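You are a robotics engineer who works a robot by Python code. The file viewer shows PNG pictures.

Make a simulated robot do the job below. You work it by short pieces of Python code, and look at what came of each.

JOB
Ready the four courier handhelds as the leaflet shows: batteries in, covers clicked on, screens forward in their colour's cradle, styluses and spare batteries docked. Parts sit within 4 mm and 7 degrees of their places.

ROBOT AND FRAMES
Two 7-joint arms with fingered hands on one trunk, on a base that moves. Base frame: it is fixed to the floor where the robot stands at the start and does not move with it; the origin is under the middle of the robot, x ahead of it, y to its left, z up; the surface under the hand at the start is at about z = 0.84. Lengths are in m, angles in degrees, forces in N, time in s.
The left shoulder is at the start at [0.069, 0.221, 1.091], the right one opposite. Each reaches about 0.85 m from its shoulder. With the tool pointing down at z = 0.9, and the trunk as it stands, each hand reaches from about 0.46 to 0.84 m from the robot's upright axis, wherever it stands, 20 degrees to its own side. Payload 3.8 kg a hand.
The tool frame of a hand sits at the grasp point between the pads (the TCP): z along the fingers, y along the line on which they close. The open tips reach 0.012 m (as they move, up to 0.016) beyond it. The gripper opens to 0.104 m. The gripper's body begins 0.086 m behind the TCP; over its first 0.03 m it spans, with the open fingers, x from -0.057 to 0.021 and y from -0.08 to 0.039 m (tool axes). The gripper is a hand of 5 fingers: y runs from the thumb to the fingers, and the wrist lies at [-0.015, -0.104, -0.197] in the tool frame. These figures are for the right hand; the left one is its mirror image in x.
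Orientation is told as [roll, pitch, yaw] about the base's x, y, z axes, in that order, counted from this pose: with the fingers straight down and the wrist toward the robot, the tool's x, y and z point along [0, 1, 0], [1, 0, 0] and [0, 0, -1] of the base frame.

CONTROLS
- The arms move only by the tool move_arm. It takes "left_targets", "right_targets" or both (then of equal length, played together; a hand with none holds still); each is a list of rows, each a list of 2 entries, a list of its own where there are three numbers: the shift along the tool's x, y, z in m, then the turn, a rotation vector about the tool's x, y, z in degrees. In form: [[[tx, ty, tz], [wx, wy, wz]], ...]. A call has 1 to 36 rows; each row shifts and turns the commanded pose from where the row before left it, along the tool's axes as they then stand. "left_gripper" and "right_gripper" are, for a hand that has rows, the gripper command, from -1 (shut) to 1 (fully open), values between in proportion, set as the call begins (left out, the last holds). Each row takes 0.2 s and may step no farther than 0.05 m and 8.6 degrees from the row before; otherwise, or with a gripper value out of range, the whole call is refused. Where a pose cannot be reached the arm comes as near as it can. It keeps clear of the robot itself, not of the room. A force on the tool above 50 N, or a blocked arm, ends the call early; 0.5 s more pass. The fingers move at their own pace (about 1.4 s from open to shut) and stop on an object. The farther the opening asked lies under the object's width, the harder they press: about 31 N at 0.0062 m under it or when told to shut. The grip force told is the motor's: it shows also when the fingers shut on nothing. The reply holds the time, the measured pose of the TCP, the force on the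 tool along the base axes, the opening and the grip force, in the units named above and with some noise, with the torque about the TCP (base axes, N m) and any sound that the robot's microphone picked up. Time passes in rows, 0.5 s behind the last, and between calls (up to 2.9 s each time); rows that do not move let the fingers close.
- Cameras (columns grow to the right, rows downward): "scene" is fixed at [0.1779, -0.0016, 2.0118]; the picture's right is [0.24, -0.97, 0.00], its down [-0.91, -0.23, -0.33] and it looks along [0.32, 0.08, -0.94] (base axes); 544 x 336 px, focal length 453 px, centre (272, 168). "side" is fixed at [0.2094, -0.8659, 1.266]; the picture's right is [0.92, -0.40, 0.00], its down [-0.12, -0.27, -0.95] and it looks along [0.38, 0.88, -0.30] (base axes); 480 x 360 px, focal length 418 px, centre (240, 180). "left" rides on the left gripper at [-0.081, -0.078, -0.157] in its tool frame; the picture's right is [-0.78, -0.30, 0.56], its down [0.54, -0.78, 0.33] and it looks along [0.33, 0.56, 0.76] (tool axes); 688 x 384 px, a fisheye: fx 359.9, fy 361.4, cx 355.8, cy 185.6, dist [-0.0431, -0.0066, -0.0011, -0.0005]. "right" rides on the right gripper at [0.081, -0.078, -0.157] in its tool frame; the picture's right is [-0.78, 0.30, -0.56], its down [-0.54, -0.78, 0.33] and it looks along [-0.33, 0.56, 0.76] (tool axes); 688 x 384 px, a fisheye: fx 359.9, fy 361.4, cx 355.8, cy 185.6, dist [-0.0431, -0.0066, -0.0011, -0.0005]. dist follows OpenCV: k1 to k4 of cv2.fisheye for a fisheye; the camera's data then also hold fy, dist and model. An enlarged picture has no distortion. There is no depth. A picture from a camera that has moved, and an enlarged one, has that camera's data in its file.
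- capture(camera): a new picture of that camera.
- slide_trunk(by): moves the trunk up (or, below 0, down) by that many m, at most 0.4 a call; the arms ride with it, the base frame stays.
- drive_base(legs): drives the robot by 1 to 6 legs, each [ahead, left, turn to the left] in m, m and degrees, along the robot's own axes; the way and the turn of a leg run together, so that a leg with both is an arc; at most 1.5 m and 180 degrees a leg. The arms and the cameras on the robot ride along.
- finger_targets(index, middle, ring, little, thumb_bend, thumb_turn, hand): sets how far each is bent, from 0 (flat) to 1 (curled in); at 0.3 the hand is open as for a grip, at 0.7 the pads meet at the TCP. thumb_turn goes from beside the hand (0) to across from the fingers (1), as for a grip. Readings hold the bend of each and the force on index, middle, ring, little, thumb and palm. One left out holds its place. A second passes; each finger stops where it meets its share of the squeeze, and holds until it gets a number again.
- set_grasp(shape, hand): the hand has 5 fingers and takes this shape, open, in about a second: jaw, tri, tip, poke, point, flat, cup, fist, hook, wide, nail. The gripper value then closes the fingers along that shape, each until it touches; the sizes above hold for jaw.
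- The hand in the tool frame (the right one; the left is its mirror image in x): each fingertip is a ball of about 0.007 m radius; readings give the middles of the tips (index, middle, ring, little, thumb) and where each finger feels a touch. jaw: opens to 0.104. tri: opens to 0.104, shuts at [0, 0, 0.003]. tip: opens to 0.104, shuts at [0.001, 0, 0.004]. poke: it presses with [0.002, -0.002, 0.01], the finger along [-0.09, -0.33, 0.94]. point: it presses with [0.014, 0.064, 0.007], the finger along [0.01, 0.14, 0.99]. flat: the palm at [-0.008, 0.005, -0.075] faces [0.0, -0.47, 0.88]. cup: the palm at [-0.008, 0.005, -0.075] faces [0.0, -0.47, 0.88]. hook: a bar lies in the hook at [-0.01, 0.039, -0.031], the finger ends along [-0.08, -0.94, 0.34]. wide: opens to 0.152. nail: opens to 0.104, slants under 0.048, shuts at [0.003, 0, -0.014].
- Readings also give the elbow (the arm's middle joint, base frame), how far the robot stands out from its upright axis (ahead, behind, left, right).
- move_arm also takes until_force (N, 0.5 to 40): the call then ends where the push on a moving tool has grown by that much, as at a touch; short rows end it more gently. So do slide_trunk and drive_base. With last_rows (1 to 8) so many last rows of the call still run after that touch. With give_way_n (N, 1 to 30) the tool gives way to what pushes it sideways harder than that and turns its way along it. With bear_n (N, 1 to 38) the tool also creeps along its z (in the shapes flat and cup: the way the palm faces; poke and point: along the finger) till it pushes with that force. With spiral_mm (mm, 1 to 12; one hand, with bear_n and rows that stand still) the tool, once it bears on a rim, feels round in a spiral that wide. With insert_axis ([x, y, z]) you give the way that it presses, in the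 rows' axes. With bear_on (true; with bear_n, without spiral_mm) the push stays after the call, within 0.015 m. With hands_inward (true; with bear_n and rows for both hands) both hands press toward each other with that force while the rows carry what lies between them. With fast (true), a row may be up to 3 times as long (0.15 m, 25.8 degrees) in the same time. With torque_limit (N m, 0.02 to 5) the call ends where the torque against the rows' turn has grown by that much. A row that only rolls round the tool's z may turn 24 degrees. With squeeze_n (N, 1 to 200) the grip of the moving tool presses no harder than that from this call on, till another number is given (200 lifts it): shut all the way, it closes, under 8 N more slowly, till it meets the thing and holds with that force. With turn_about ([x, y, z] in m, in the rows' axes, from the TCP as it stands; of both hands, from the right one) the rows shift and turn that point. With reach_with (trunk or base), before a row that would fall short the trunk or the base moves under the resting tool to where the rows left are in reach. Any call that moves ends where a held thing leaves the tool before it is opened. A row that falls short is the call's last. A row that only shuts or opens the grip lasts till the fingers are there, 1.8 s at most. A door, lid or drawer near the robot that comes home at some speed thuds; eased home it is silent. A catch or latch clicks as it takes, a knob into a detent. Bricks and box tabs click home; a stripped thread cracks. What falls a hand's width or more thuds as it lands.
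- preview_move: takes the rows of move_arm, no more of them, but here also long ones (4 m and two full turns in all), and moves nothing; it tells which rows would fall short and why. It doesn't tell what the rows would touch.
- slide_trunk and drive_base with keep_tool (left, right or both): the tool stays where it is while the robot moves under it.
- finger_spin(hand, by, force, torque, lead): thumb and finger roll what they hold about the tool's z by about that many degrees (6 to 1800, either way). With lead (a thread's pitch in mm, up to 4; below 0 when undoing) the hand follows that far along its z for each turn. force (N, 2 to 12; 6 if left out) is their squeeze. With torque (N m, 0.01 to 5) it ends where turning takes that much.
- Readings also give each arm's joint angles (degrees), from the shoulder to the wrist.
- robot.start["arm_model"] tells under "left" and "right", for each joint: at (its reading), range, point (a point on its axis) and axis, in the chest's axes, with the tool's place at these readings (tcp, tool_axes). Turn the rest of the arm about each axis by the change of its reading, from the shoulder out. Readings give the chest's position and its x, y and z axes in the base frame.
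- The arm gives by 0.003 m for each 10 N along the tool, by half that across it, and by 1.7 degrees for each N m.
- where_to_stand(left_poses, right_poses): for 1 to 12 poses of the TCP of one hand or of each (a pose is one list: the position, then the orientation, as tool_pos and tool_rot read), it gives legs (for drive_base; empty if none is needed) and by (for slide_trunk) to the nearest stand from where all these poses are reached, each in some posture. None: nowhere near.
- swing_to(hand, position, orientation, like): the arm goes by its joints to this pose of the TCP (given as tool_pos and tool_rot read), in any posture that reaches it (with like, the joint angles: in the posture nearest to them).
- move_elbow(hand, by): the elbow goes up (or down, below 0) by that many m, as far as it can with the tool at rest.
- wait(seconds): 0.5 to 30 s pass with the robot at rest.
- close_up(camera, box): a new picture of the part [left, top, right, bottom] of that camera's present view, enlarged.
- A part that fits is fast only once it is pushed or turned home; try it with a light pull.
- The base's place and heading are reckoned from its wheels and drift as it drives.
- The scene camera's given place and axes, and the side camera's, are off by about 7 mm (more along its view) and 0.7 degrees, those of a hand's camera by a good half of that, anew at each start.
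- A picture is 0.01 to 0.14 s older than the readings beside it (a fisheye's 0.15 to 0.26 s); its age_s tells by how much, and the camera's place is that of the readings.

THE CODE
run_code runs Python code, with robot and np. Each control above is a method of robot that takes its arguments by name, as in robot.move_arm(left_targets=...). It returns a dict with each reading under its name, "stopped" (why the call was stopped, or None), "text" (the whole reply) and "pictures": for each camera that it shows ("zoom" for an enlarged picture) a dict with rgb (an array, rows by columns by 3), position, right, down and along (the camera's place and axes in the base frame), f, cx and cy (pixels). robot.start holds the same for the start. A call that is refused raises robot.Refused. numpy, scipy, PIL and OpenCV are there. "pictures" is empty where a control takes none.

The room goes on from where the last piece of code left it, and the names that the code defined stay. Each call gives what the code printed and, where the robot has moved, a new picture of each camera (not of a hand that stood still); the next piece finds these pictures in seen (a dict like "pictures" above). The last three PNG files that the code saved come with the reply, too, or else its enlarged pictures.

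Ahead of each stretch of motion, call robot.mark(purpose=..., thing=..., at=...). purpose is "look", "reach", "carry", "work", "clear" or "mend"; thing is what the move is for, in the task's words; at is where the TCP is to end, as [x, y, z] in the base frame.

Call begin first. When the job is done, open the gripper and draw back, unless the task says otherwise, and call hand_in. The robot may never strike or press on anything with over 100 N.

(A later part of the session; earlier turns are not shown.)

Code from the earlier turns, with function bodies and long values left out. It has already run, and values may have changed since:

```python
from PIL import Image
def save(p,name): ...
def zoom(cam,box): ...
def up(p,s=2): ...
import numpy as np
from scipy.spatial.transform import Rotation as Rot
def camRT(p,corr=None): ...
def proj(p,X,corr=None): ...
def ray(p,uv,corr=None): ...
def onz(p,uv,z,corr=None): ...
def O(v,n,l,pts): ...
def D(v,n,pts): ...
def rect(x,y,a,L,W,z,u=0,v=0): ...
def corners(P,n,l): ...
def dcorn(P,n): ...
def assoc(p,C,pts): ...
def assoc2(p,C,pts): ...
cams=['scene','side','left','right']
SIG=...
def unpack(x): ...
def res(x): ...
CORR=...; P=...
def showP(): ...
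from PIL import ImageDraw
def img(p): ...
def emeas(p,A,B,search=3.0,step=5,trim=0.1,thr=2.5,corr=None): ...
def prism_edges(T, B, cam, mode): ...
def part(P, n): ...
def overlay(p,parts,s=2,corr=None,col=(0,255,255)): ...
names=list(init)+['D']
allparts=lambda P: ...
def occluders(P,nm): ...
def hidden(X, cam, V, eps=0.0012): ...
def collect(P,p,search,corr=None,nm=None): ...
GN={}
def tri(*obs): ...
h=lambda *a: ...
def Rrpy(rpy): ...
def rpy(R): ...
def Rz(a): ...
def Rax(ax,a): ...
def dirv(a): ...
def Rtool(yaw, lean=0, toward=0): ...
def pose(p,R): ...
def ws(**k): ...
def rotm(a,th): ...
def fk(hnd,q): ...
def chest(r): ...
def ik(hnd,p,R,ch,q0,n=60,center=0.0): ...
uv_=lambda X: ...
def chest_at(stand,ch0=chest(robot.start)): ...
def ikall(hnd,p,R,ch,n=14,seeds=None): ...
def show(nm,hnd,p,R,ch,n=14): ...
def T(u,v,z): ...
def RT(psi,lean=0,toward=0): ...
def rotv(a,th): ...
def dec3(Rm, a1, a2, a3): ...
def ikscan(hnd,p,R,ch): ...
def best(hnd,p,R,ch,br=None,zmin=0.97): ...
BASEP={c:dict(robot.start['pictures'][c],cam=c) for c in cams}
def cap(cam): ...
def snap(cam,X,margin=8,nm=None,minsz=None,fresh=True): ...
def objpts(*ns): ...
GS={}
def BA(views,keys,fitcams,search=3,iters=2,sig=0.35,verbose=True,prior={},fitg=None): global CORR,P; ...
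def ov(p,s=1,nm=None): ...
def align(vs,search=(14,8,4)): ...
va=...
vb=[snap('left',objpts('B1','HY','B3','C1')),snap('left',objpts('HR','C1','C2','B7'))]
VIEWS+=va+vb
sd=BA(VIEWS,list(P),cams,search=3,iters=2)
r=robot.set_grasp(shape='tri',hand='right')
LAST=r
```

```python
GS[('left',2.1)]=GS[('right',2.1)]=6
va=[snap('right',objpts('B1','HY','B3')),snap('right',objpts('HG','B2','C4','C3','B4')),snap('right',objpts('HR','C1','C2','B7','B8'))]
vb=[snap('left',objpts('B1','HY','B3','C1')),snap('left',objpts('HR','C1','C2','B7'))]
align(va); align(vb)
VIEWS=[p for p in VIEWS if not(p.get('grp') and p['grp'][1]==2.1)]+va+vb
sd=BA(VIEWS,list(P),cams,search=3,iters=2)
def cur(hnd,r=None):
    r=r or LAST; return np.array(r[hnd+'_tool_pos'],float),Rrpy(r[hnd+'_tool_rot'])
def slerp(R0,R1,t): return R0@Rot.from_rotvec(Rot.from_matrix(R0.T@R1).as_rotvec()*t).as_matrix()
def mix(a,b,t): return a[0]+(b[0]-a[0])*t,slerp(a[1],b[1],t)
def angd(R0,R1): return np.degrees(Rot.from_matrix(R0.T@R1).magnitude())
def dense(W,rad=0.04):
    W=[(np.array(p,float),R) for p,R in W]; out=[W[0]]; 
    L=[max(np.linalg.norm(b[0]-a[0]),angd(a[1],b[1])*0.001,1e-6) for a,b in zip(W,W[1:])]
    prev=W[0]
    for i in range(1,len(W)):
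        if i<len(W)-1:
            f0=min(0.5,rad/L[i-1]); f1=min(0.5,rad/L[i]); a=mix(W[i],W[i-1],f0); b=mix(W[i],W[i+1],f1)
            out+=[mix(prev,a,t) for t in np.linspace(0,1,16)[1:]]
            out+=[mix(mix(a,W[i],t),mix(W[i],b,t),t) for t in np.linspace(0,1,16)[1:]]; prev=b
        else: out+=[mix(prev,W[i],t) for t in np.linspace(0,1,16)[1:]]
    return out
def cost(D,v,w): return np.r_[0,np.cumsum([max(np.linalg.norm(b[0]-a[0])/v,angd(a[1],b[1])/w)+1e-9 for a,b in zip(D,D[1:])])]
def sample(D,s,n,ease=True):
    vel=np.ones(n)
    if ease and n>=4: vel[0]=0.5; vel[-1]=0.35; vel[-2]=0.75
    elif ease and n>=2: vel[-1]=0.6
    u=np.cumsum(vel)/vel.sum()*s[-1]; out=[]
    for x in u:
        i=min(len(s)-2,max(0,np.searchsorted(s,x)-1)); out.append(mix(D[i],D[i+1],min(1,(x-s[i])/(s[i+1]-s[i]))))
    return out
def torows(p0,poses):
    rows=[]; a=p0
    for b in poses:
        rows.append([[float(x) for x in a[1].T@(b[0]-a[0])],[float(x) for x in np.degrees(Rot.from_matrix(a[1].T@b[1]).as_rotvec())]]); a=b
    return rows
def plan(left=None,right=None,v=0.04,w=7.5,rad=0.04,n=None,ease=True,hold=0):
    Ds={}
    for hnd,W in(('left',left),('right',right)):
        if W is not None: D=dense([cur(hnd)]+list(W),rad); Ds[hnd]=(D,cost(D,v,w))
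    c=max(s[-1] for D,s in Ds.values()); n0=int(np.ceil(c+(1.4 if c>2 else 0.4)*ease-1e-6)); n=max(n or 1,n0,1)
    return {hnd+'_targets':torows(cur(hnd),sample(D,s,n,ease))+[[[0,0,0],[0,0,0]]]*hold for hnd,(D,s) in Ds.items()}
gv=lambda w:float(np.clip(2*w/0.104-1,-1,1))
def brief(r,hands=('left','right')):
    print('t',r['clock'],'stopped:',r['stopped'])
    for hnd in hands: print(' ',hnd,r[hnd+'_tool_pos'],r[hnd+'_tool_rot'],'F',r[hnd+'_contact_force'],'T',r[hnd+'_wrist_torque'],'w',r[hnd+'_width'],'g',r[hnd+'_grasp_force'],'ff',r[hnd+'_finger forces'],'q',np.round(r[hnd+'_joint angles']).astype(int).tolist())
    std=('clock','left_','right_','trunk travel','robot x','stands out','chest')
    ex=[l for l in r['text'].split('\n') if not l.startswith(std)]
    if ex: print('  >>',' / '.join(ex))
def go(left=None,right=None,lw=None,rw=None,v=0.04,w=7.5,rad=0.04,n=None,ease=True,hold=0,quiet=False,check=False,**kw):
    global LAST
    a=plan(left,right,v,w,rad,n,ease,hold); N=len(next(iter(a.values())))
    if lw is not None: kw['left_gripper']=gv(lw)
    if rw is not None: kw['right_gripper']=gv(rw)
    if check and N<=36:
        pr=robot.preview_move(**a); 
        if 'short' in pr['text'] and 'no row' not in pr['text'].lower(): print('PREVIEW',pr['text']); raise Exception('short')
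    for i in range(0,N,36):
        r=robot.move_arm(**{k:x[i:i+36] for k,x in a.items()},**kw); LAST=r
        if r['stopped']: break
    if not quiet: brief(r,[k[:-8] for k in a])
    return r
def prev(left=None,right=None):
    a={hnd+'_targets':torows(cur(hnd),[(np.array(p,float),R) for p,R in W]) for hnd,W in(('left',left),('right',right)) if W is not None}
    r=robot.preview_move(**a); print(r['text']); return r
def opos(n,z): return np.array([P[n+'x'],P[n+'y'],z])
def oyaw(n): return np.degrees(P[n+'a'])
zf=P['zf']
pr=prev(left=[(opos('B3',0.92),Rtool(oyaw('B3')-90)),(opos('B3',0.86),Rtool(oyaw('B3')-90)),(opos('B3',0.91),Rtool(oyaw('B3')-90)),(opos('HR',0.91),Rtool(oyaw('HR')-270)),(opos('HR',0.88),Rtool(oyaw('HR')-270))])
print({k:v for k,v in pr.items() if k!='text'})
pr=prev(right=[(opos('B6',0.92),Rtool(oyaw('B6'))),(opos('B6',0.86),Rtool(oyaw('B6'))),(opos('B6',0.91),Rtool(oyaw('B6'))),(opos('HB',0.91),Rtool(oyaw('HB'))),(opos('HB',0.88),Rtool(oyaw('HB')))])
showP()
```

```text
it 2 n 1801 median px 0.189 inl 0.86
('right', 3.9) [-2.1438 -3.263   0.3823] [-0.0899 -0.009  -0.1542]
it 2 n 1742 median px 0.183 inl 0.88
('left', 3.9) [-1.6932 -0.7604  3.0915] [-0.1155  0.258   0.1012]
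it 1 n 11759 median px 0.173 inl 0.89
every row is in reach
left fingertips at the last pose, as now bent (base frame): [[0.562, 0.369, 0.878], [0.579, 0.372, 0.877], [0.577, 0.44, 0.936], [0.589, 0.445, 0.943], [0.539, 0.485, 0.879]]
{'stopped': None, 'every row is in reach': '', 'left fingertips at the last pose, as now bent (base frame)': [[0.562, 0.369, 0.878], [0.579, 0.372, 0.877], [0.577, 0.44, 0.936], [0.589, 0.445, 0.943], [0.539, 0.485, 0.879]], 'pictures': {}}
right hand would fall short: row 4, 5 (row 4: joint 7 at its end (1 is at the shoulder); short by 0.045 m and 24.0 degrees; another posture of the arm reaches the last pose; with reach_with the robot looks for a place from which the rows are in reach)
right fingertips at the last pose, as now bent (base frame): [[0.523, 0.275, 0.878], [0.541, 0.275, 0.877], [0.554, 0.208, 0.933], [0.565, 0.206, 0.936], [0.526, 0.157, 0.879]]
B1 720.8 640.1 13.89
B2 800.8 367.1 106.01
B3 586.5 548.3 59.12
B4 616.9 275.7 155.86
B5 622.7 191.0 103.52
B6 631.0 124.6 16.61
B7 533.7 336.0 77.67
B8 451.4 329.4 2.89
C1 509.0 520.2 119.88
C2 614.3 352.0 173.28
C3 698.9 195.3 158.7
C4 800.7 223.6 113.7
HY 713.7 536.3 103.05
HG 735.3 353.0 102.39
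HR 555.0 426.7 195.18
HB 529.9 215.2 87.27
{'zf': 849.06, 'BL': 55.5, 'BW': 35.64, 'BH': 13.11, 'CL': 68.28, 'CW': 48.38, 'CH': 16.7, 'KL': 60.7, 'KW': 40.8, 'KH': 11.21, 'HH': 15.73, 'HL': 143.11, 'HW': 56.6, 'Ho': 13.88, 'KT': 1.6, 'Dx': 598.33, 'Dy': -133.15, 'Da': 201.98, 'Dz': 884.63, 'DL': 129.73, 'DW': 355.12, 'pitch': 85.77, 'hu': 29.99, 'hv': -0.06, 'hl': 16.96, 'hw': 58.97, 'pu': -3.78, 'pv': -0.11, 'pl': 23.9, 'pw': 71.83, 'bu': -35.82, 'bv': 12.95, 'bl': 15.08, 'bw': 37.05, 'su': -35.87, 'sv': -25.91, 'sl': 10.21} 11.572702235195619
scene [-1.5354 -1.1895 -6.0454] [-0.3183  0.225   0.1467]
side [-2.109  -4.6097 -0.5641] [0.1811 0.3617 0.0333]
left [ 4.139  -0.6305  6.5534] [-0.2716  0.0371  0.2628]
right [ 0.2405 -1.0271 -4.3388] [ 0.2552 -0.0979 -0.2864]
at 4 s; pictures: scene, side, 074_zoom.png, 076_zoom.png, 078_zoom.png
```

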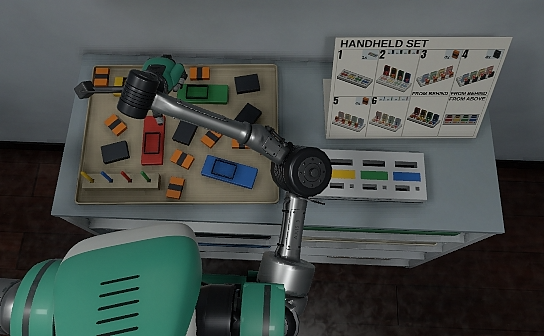

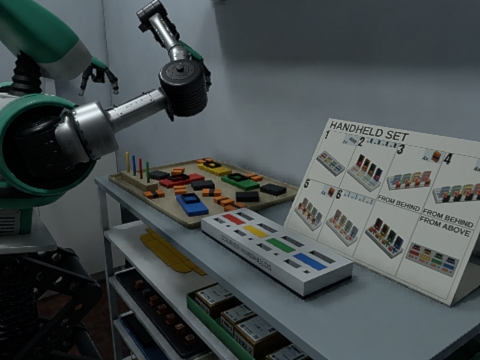

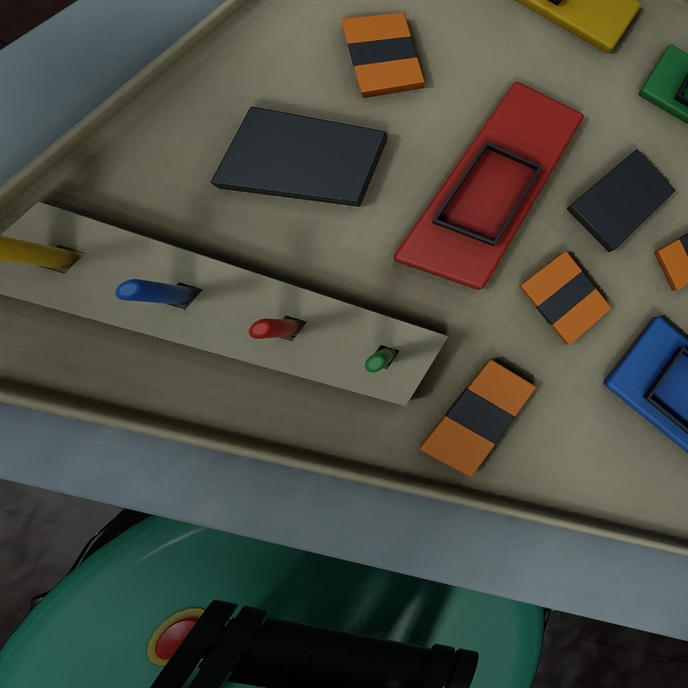

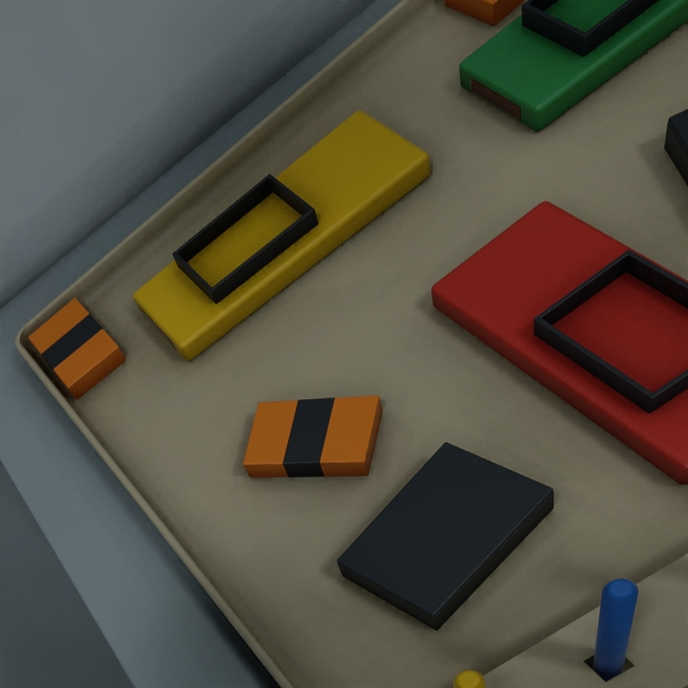

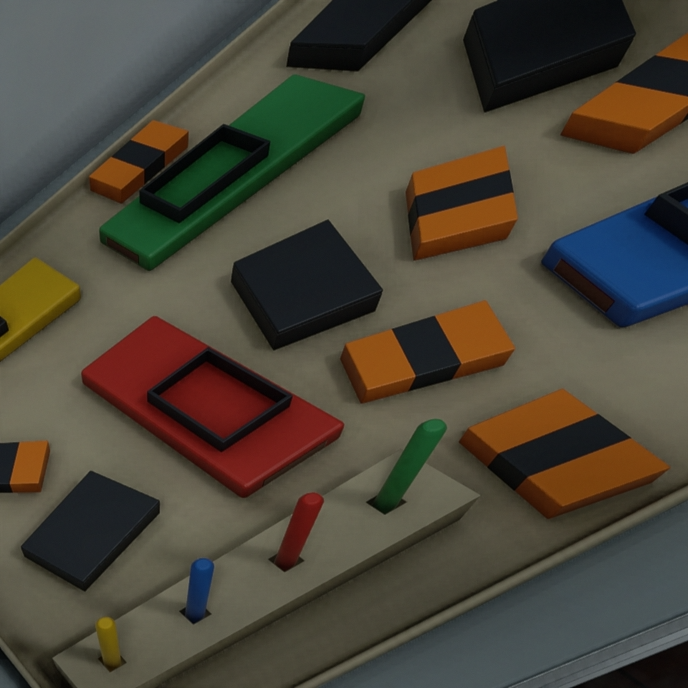

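```python
ch=chest(LAST)
pt=opos('B6',0.96); Rt=Rtool(oyaw('B6'))
Q,mg,el=ikscan('right',pt,Rt,ch)
for i in np.where((mg>8)&(Q[:,5]<0))[0]: print(np.round(Q[i]),round(mg[i]),el[i])
def jpath(hnd,q1,ch=None):
    ch=ch or chest(LAST); q0=np.array(LAST[hnd+'_joint angles'])
    for t in np.linspace(0,1,9):
        tt,R,pts,_=fk(hnd,q0+(q1-q0)*t); f=lambda x:ch[1]@x+ch[0]
        print(round(t,2),'tcp',f(tt).round(3),'cam',f(tt+R@[0.081 if hnd=='right' else -0.081,-0.078,-0.157]).round(3),'wrist',f(pts[5]).round(3),'elbow',f(pts[3]).round(3))
qs=best('right',pt,Rt,ch,-1,1.06)[1]; print(qs); jpath('right',qs)
```

```text
[-15. 138.  29. 119.  89. -40.  63.] 9 [ 0.3464 -0.1586  1.2824]
[-18. 135.  32. 119.  87. -44.  63.] 12 [ 0.3513 -0.1688  1.2691]
[-21. 132.  36. 119.  85. -47.  62.] 15 [ 0.3562 -0.1781  1.2551]
[-24. 130.  40. 119.  83. -50.  62.] 17 [ 0.361  -0.1864  1.2404]
[-28. 127.  45. 119.  81. -53.  61.] 20 [ 0.3656 -0.1936  1.2252]
[-33. 124.  51. 119.  79. -57.  60.] 23 [ 0.37   -0.1997  1.2094]
[-38. 122.  57. 119.  77. -60.  60.] 25 [ 0.3743 -0.2046  1.1931]
[-44. 121.  64. 119.  75. -63.  59.] 22 [ 0.3783 -0.2085  1.1766]
[-51. 119.  71. 119.  73. -66.  58.] 15 [ 0.3821 -0.2111  1.1597]
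[ 152.   53. -135.  119.   81.  -53.   61.] 12 [ 0.3656 -0.1936  1.2252]
[ 147.   56. -129.  119.   79.  -57.   60.] 18 [ 0.37   -0.1997  1.2094]
[ 142.   58. -123.  119.   77.  -60.   60.] 24 [ 0.3743 -0.2046  1.1931]
[ 136.   59. -116.  119.   75.  -63.   59.] 25 [ 0.3783 -0.2085  1.1766]
[ 129.   61. -109.  119.   73.  -66.   58.] 25 [ 0.3821 -0.2111  1.1597]
[ 122.   62. -101.  119.   71.  -69.   57.] 25 [ 0.3857 -0.2126  1.1426]
[114.  62. -92. 119.  69. -72.  56.] 25 [ 0.389  -0.2129  1.1254]
[107.  62. -84. 119.  67. -75.  54.] 25 [ 0.392  -0.2121  1.1082]
[ 99.  61. -75. 119.  65. -78.  53.] 25 [ 0.3947 -0.21    1.091 ]
[ 92.  60. -68. 119.  63. -81.  52.] 25 [ 0.3971 -0.2067  1.074 ]
[ 86.  59. -60. 119.  61. -84.  50.] 25 [ 0.3992 -0.2023  1.0572]
[ 80.  57. -54. 119.  59. -87.  48.] 25 [ 0.4009 -0.1968  1.0407]
[ 75.  54. -48. 119.  57. -90.  47.] 25 [ 0.4023 -0.1902  1.0246]
[ 71.  52. -43. 119.  54. -93.  45.] 22 [ 0.4034 -0.1824  1.0089]
[ 67.  49. -38. 119.  52. -95.  43.] 20 [ 0.4041 -0.1737  0.9938]
[ 64.  46. -34. 119.  50. -98.  41.] 17 [ 0.4045 -0.1639  0.9792]
[  61.   43.  -31.  119.   47. -100.   39.] 15 [ 0.4044 -0.1532  0.9654]
[  59.   40.  -27.  119.   44. -102.   36.] 13 [ 0.4041 -0.1416  0.9523]
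[  57.   37.  -24.  119.   41. -105.   34.] 10 [ 0.4034 -0.1291  0.94  ]
[  55.   33.  -22.  119.   38. -107.   31.] 8 [ 0.4023 -0.1159  0.9286]
[ 135.9142   59.498  -116.4672  119.1972   75.1454  -63.0071   58.7393]
0.0 tcp [0.566 0.326 1.162] cam [0.474 0.39  1.32 ] wrist [0.467 0.291 1.36 ] elbow [0.461 0.008 1.191]
0.12 tcp [0.512 0.386 1.148] cam [0.483 0.383 1.339] wrist [0.478 0.275 1.339] elbow [ 0.459 -0.021  1.196]
0.25 tcp [0.46  0.425 1.173] cam [0.524 0.355 1.342] wrist [0.492 0.256 1.316] elbow [ 0.454 -0.05   1.2  ]
0.38 tcp [0.455 0.441 1.228] cam [0.577 0.312 1.305] wrist [0.505 0.233 1.292] elbow [ 0.447 -0.078  1.202]
0.5 tcp [0.515 0.429 1.271] cam [0.603 0.262 1.232] wrist [0.518 0.206 1.267] elbow [ 0.438 -0.107  1.201]
0.62 tcp [0.612 0.383 1.26 ] cam [0.581 0.221 1.159] wrist [0.529 0.176 1.241] elbow [ 0.426 -0.134  1.199]
0.75 tcp [0.689 0.303 1.183] cam [0.536 0.202 1.123] wrist [0.535 0.144 1.214] elbow [ 0.412 -0.161  1.194]
0.88 tcp [0.7   0.209 1.067] cam [0.516 0.196 1.123] wrist [0.538 0.112 1.186] elbow [ 0.396 -0.185  1.186]
1.0 tcp [0.631 0.125 0.96 ] cam [0.533 0.18  1.117] wrist [0.535 0.08  1.157] elbow [ 0.378 -0.209  1.176]
at 4 s; pictures: none, as the robot has not moved
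```

```python
pt=opos('B6',0.94); Rt=Rtool(oyaw('B6'))
robot.mark(purpose='reach',thing='battery for the blue handheld',at=opos('B6',0.86).tolist())
r=robot.swing_to(hand='right',position=pt.tolist(),orientation=rpy(Rt).tolist(),like=[107,58,-86,119,67,-75,54]); LAST=r; brief(r)
robot.mark(purpose='reach',thing='battery for the red handheld',at=opos('B3',0.86).tolist())
r=go(left=[(opos('B3',0.98)+[-0.02,0.01,0],Rtool(oyaw('B3')-88)),(opos('B3',0.915),Rtool(oyaw('B3')-90))],lw=0.056)
print(r['left_fingertips'])
```

```text
t 8.8 stopped: None
  left [0.3532, 0.6671, 1.1293] [0.0, 0.0, 11.4] F [0.7, 0.8, -0.6] T [0.0, -0.02, 0.02] w 0.102 g 0.0 ff [0.1, 0.1, 0.1, 0.1, 0.0, 0.0] q [23, 79, 45, 120, 90, -111, 23]
  right [0.6306, 0.1236, 0.939] [-0.1, 0.2, 16.5] F [0.8, -0.5, 0.1] T [0.02, 0.02, -0.01] w 0.1018 g 0.0 ff [0.0, 0.0, 0.0, 0.1, 0.0, 0.0] q [103, 63, -82, 120, 65, -75, 55]
t 12.0 stopped: None
  left [0.5868, 0.5477, 0.9151] [-0.2, -0.1, -30.8] F [0.6, 0.2, 0.8] T [-0.02, 0.0, 0.02] w 0.0552 g 0.1 ff [0.1, 0.0, 0.0, 0.1, 0.0, 0.0] q [-33, 124, 36, 100, 125, -37, -21]
  >> left joints allow a turn about the tool's z of: [90.0, -140.0]
[[-0.008, 0.0352, 0.0037], [0.0094, 0.0349, 0.0043], [0.0255, -0.0069, -0.0546], [0.0353, -0.0078, -0.0612], [0.0004, -0.036, 0.0032]]
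at 12 s; pictures: scene, right, left, side
```

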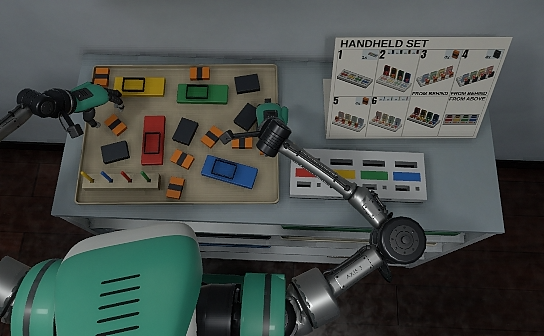

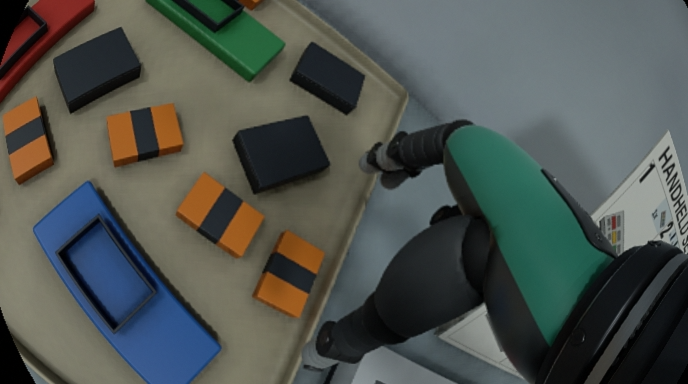

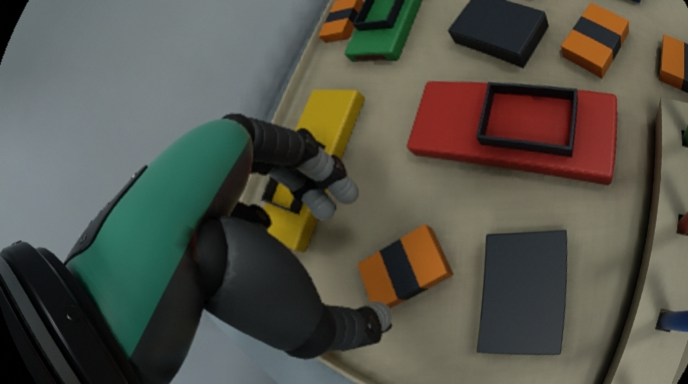

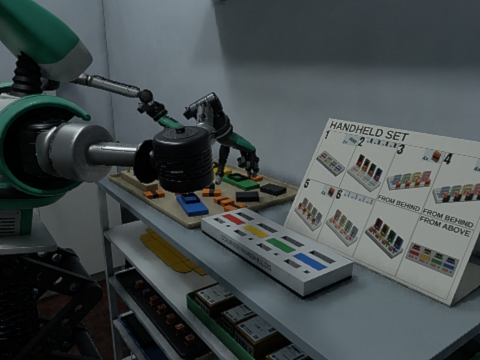

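```python
va=[snap('right',objpts('B6','B5','C3')),snap('right',objpts('HB')),snap('right',objpts('B4','C2','B7')),snap('right',objpts('C4','C3','B4'))]
vb=[snap('left',objpts('B3','C1')),snap('left',objpts('HR','C2'))]
align(va,(20,10,4)); align(vb,(20,10,4))
vs=[snap('scene',dcorn(P,'top')[[0,1]],minsz=100,nm=['D'])]
VIEWS+=va+vb+vs
sd=BA(VIEWS,list(P),cams,search=3,iters=2); showP(); print({k:round(float(v)*1000,2) for k,v in sd.items() if k in('zf','B3x','B3y','B6x','B6y')})
for g in GN: print(g,GN[g][:3]*1000,np.degrees(GN[g][3:]))
ov(va[0]).save('a.png'); ov(vb[0]).save('b.png'); ov(vb[1]).save('c.png')
```

```text
it 2 n 2760 median px 0.229 inl 0.84
('right', 12.0) [-0.1972 -1.0398 -0.5721] [-0.056  -0.0079 -0.0713]
it 2 n 1067 median px 0.231 inl 0.88
('left', 12.0) [ 0.8119  0.747  -0.2371] [ 0.0001 -0.0865 -0.0687]
it 1 n 15849 median px 0.183 inl 0.89
B1 722.0 639.0 13.85
B2 801.8 365.6 105.97
B3 587.5 547.2 59.08
B4 617.6 274.2 155.8
B5 623.4 189.4 103.45
B6 631.6 122.8 16.54
B7 534.5 334.6 77.63
B8 451.9 328.1 2.82
C1 509.7 519.2 119.85
C2 615.1 350.6 173.26
C3 699.6 193.6 158.72
C4 801.6 221.9 113.63
HY 714.8 535.1 102.97
HG 736.4 351.5 102.3
HR 555.7 425.5 195.1
HB 530.5 213.6 87.25
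{'zf': 848.34, 'BL': 55.59, 'BW': 35.66, 'BH': 13.23, 'CL': 68.41, 'CW': 48.43, 'CH': 16.8, 'KL': 60.91, 'KW': 40.94, 'KH': 11.1, 'HH': 15.8, 'HL': 143.28, 'HW': 56.78, 'Ho': 13.91, 'KT': 1.69, 'Dx': 598.73, 'Dy': -135.29, 'Da': 201.2, 'Dz': 884.04, 'DL': 129.89, 'DW': 355.66, 'pitch': 85.88, 'hu': 30.02, 'hv': -0.07, 'hl': 16.98, 'hw': 59.07, 'pu': -3.8, 'pv': -0.12, 'pl': 23.92, 'pw': 71.91, 'bu': -35.89, 'bv': 12.94, 'bl': 15.11, 'bw': 37.09, 'su': -35.93, 'sv': -25.98, 'sl': 10.22} 11.52766695089304
scene [ 0.2006 -1.5578 -7.3315] [-0.3417  0.23    0.1908]
side [-1.5917 -3.7415 -3.4623] [0.1788 0.4016 0.0492]
left [ 4.9236 -1.0637  6.8289] [-0.2437  0.0237  0.254 ]
right [ 1.3767 -1.0111 -3.8759] [ 0.1858 -0.0996 -0.2947]
{'B3x': 0.68, 'B3y': 0.65, 'B6x': 0.62, 'B6y': 0.67, 'zf': 2.14}
('right', 2.1) [ 0.0141  0.0005 -0.017 ] [ 0.0141 -0.0038 -0.0043]
('left', 2.1) [0.0227 0.0169 0.0092] [-0.0064 -0.0097  0.0074]
('left', 0.0) [ 1.0019 -2.7824  0.4537] [0.2884 0.0843 0.1604]
('right', 0.0) [0.5691 1.8995 0.5768] [-0.0337  0.1623  0.2153]
('right', 3.9) [0.1141 0.1566 0.1459] [ 0.0311 -0.0003  0.0218]
('left', 3.9) [-0.1609 -0.1401 -0.2177] [-0.0037  0.0384  0.0431]
('right', 12.0) [-0.107  -0.172  -0.1636] [-0.0235 -0.0045 -0.0345]
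('left', 12.0) [0.1906 0.1451 0.2424] [-0.0074 -0.0378 -0.0336]
at 12 s; pictures: a.png, b.png, c.png
```

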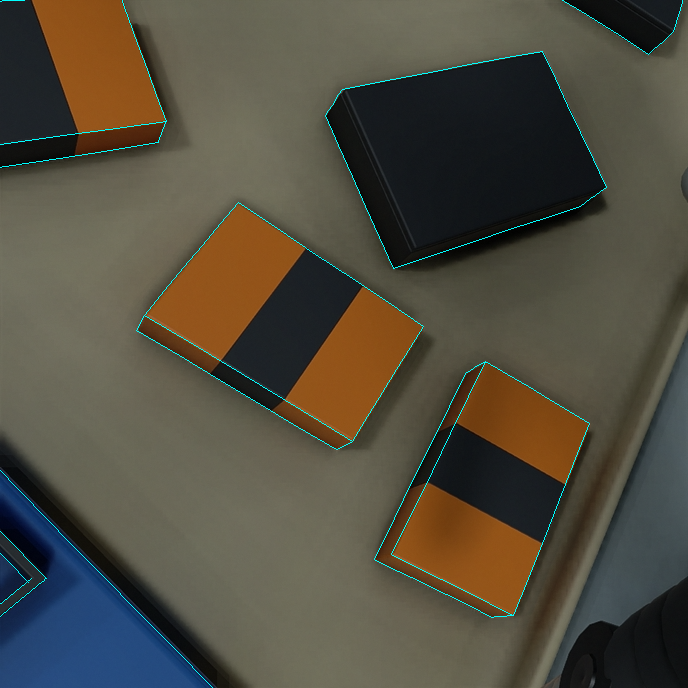

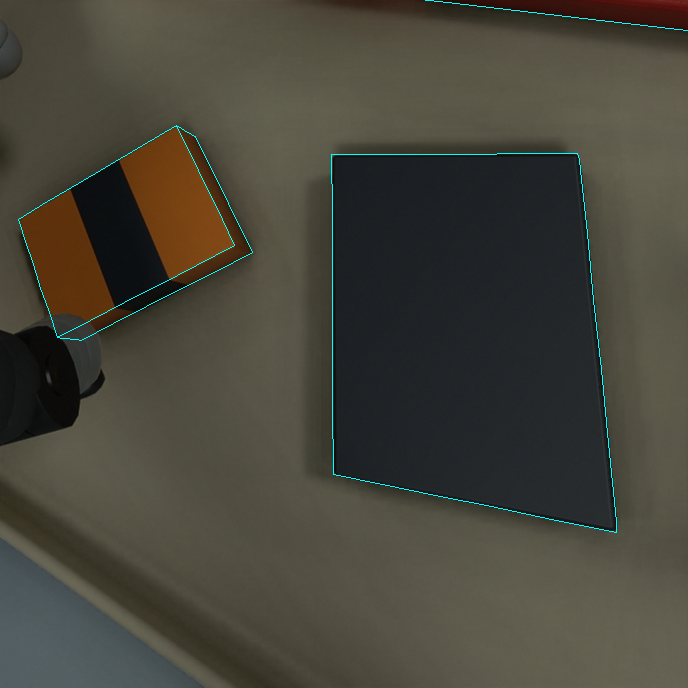

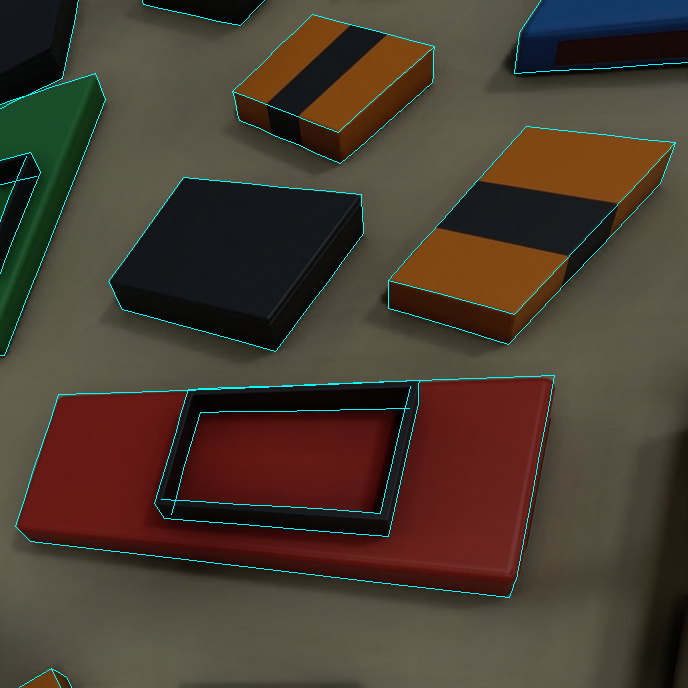

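```python
def tips(hnd,r=None):
    r=r or LAST; p,R=cur(hnd,r); return np.array(r[hnd+'_fingertips'])@R.T+p
def drawtips(p,X,s=2,im=None,rad=0.007):
    im=im or up(p,s); d=ImageDraw.Draw(im); cam=camRT(p)[1]
    for x in X:
        n=(x-cam)/np.linalg.norm(x-cam); a=np.cross(n,[0.1,0.2,1]); a/=np.linalg.norm(a); b=np.cross(n,a); th=np.linspace(0,2*np.pi,40)
        uv=proj(p,x+rad*(np.cos(th)[:,None]*a+np.sin(th)[:,None]*b))*s-0.5; d.line([tuple(q) for q in uv],fill=(255,255,0))
    return im
TL=tips('left')[[0,1,4]]; TR=tips('right')[[0,1,4]]
a=drawtips(snap('left',TL,margin=30),TL,1); b=drawtips(snap('right',TR,margin=30),TR,1)
im=Image.new('RGB',(1376,688)); im.paste(a,(0,0)); im.paste(b,(688,0)); im.save('a.png')
drawtips(snap('side',TR,margin=12),np.vstack([TL,TR])).save('b.png'); drawtips(snap('scene',TL,margin=12),TL).save('c.png')
```

```text
at 12 s; pictures: a.png, b.png, c.png
```

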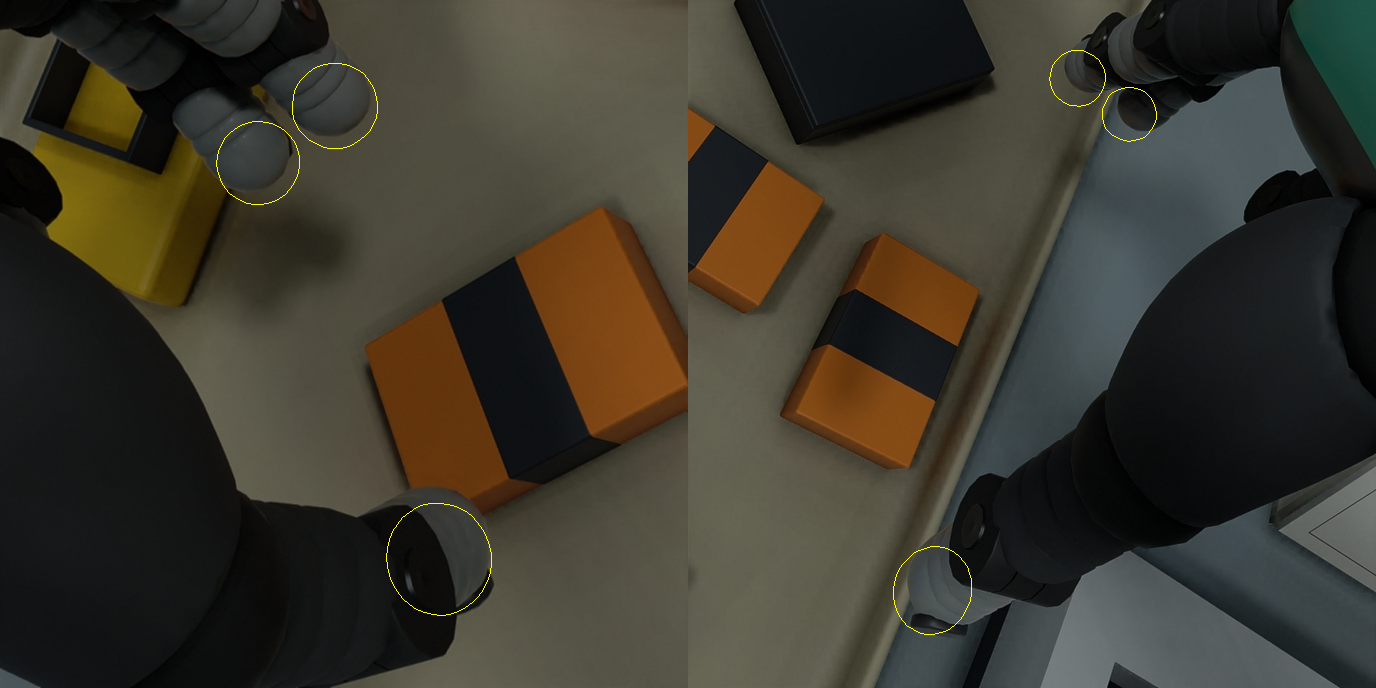

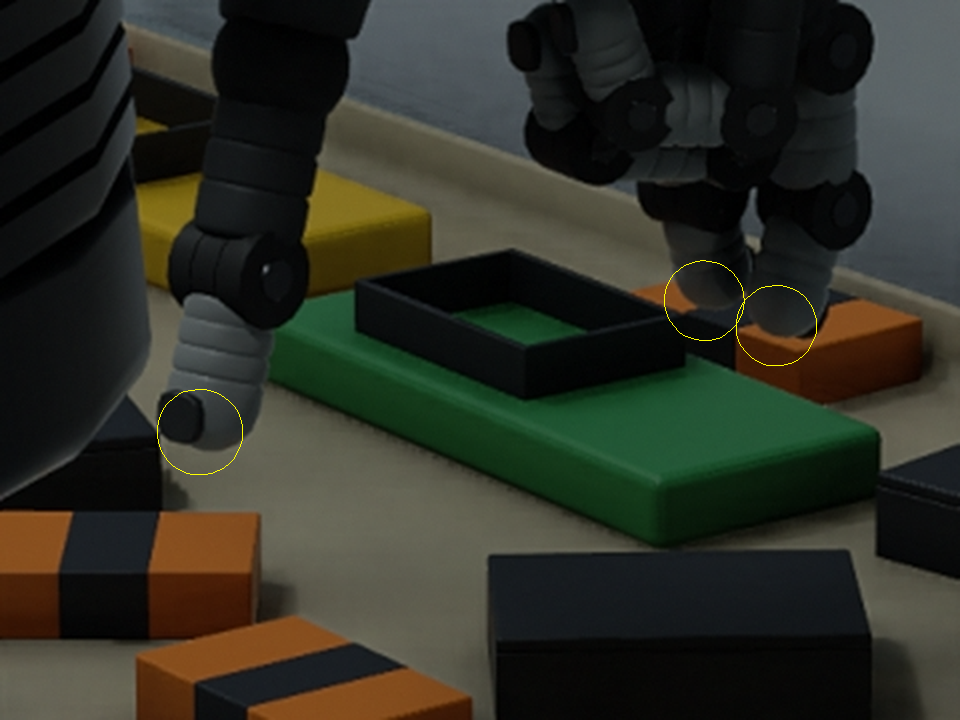

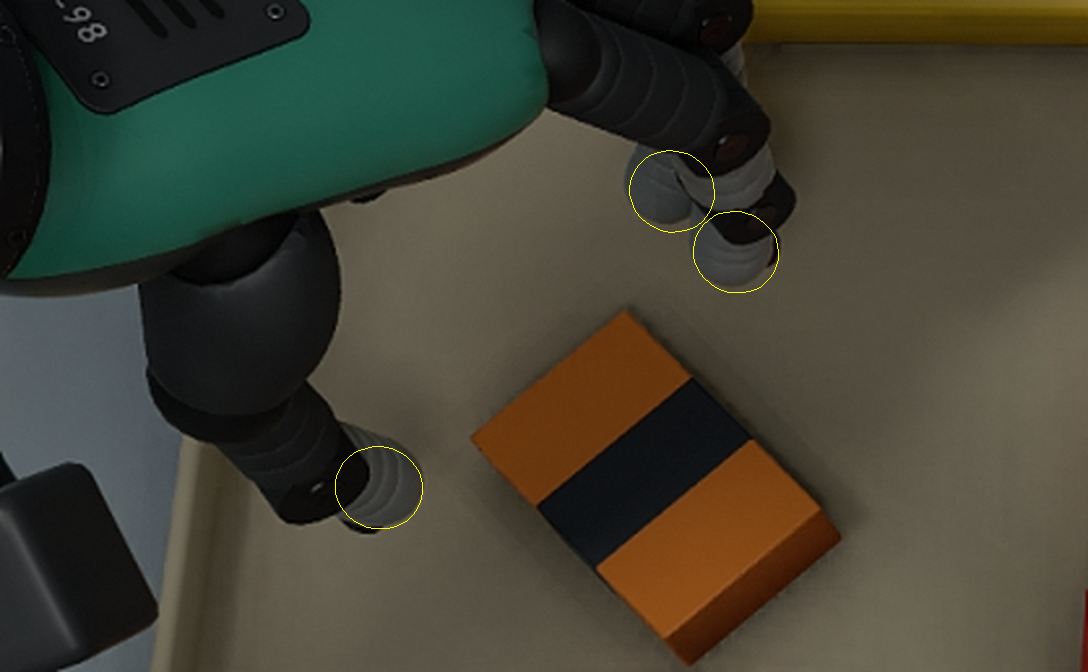

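```python
PRI={'zf':(0.8443,0.0003)}
sd=BA(VIEWS,list(P),cams,search=3,iters=2,prior=PRI); showP()
a=drawtips(snap('left',TL,margin=30),TL,1); b=drawtips(snap('right',TR,margin=30),TR,1)
im=Image.new('RGB',(1376,688)); im.paste(a,(0,0)); im.paste(b,(688,0)); im.save('a.png')
drawtips(snap('side',TR,margin=12),np.vstack([TL,TR])).save('b.png'); drawtips(snap('scene',TL,margin=12),TL).save('c.png')
```

```text
it 1 n 15843 median px 0.183 inl 0.89
B1 722.2 639.1 13.84
B2 802.0 365.6 105.97
B3 587.6 547.3 59.08
B4 617.8 274.2 155.8
B5 623.5 189.3 103.45
B6 631.8 122.7 16.54
B7 534.6 334.6 77.63
B8 452.0 328.1 2.82
C1 509.9 519.3 119.85
C2 615.2 350.6 173.26
C3 699.8 193.5 158.72
C4 801.8 221.8 113.63
HY 715.0 535.2 102.96
HG 736.6 351.5 102.3
HR 555.9 425.5 195.09
HB 530.6 213.6 87.25
{'zf': 844.38, 'BL': 55.61, 'BW': 35.68, 'BH': 13.23, 'CL': 68.44, 'CW': 48.45, 'CH': 16.8, 'KL': 60.93, 'KW': 40.95, 'KH': 11.1, 'HH': 15.8, 'HL': 143.33, 'HW': 56.8, 'Ho': 13.91, 'KT': 1.7, 'Dx': 598.83, 'Dy': -135.46, 'Da': 201.14, 'Dz': 880.09, 'DL': 129.94, 'DW': 355.79, 'pitch': 85.92, 'hu': 30.03, 'hv': -0.07, 'hl': 16.99, 'hw': 59.09, 'pu': -3.8, 'pv': -0.12, 'pl': 23.93, 'pw': 71.93, 'bu': -35.91, 'bv': 12.95, 'bl': 15.12, 'bw': 37.1, 'su': -35.94, 'sv': -25.99, 'sl': 10.22} 11.524329371125898
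scene [ 0.2544 -0.3417 -4.0105] [-0.3426  0.2324  0.194 ]
side [-1.522  -0.024  -2.7543] [0.1769 0.4058 0.0508]
left [6.9638 0.2411 9.8252] [-0.2413  0.0249  0.2561]
right [-0.6979  0.2057 -0.8946] [ 0.1842 -0.0986 -0.292 ]
at 12 s; pictures: a.png, b.png, c.png
```

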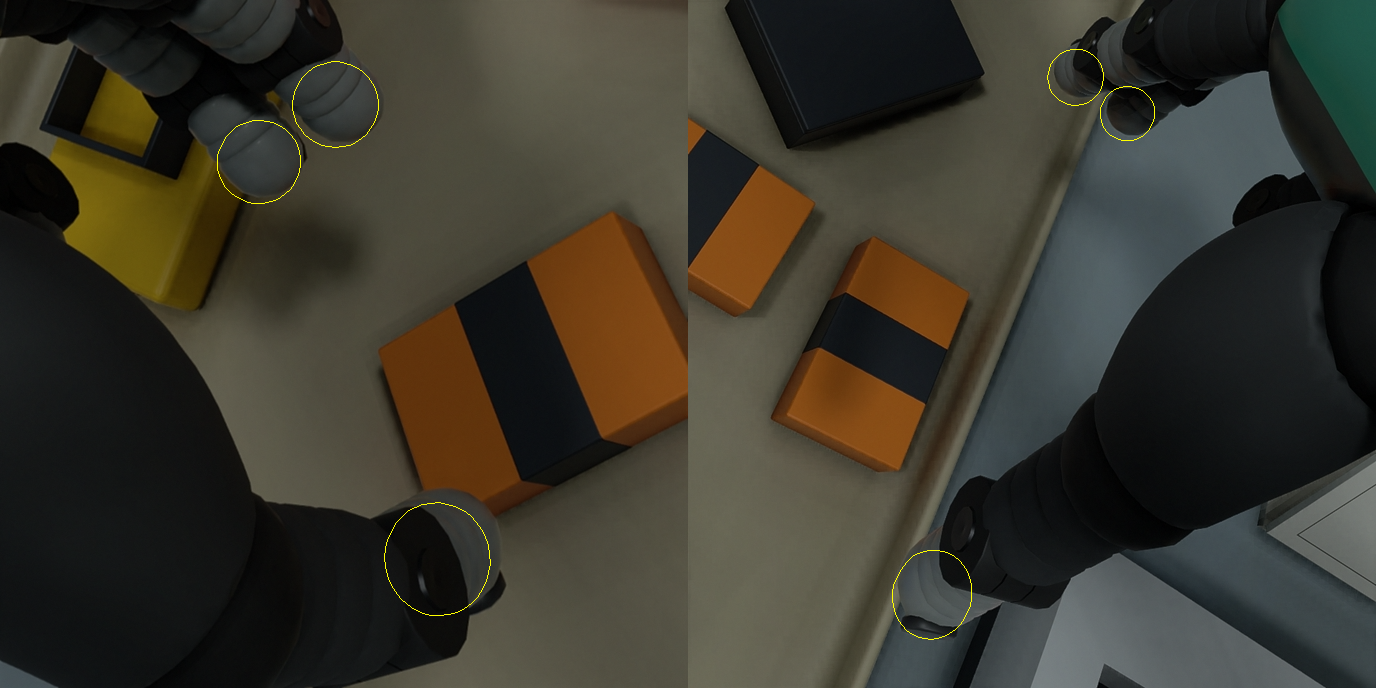

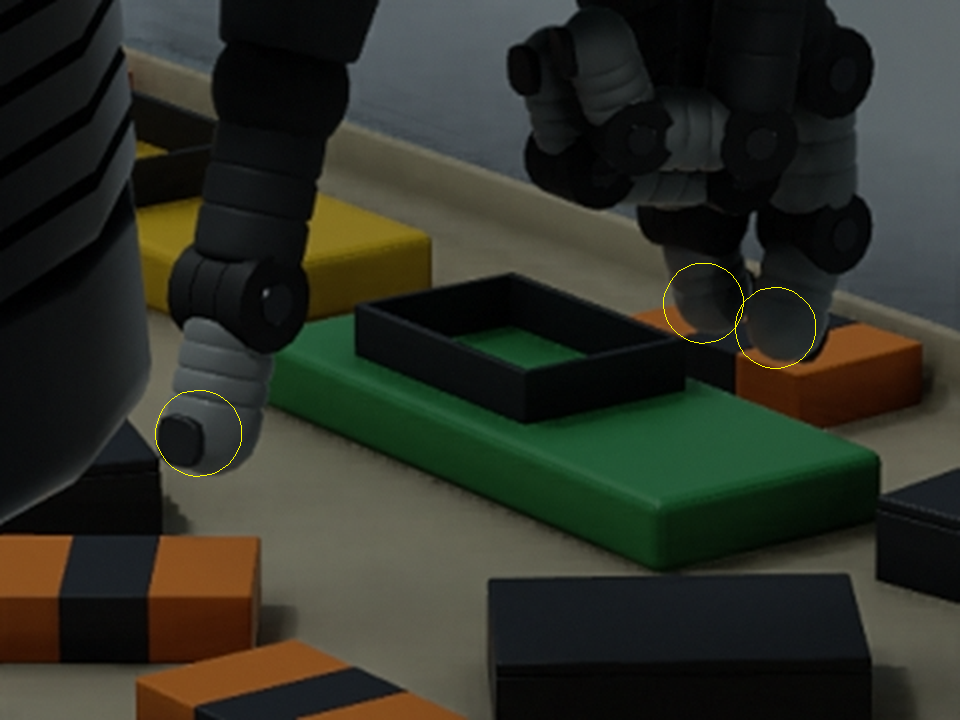

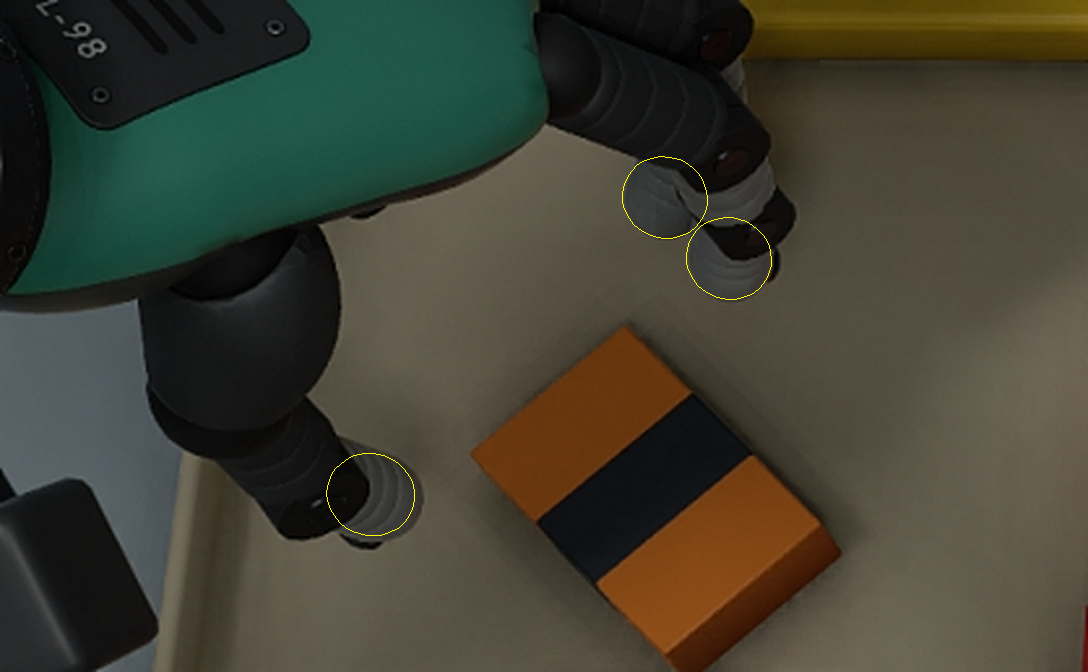

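```python
SIG['left']=SIG['right']=np.r_[0.006,0.006,0.008,[np.radians(0.4)]*3]
zf=P['zf']; zg=zf+0.0132
robot.mark(purpose='reach',thing='batteries for the red and blue handhelds',at=opos('B3',zg).tolist())
r=go(left=[(opos('B3',zg+0.025),Rtool(oyaw('B3')-90)),(opos('B3',zg),Rtool(oyaw('B3')-90))],right=[(opos('B6',zg+0.025),Rtool(oyaw('B6'))),(opos('B6',zg),Rtool(oyaw('B6')))],lw=0.052,rw=0.072,v=0.02)
print(opos('B3',zg),opos('B6',zg))
TL=tips('left')[[0,1,4]]; TR=tips('right')[[0,1,4]]
va=[snap('right',objpts('B6','B5'),margin=15)]; vb=[snap('left',objpts('B3'),margin=25)]
a=drawtips(vb[0],TL,1,ov(vb[0])); b=drawtips(va[0],TR,1,ov(va[0]))
def side2(*ims,name='a.png'):
    im=Image.new('RGB',(sum(i.width for i in ims),max(i.height for i in ims))); x=0
    for i in ims: im.paste(i,(x,0)); x+=i.width
    im.save(name)
side2(a,b)
drawtips(snap('side',TR,margin=12),np.vstack([TL,TR])).save('b.png')
```

```text
t 13.7 stopped: None
  left [0.5875, 0.5473, 0.8583] [0.1, 0.2, -30.8] F [0.6, -0.1, -0.2] T [0.01, 0.01, 0.0] w 0.0514 g 0.1 ff [0.0, 0.0, 0.0, 0.0, 0.0, 0.1] q [-41, 126, 35, 99, 123, -30, -22]
  right [0.6316, 0.1235, 0.858] [-0.2, -0.2, 16.5] F [0.0, -0.6, -0.1] T [-0.01, 0.02, 0.01] w 0.0729 g 0.1 ff [0.0, 0.0, 0.0, 0.0, 0.0, 0.0] q [93, 63, -87, 120, 53, -66, 59]
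  >> left joints allow a turn about the tool's z of: [80.0, -20.0] / right joints allow a turn about the tool's z of: [140.0, -210.0]
[0.5876 0.5473 0.8576] [0.6318 0.1227 0.8576]
at 14 s; pictures: scene, right, left, side, a.png, b.png
```

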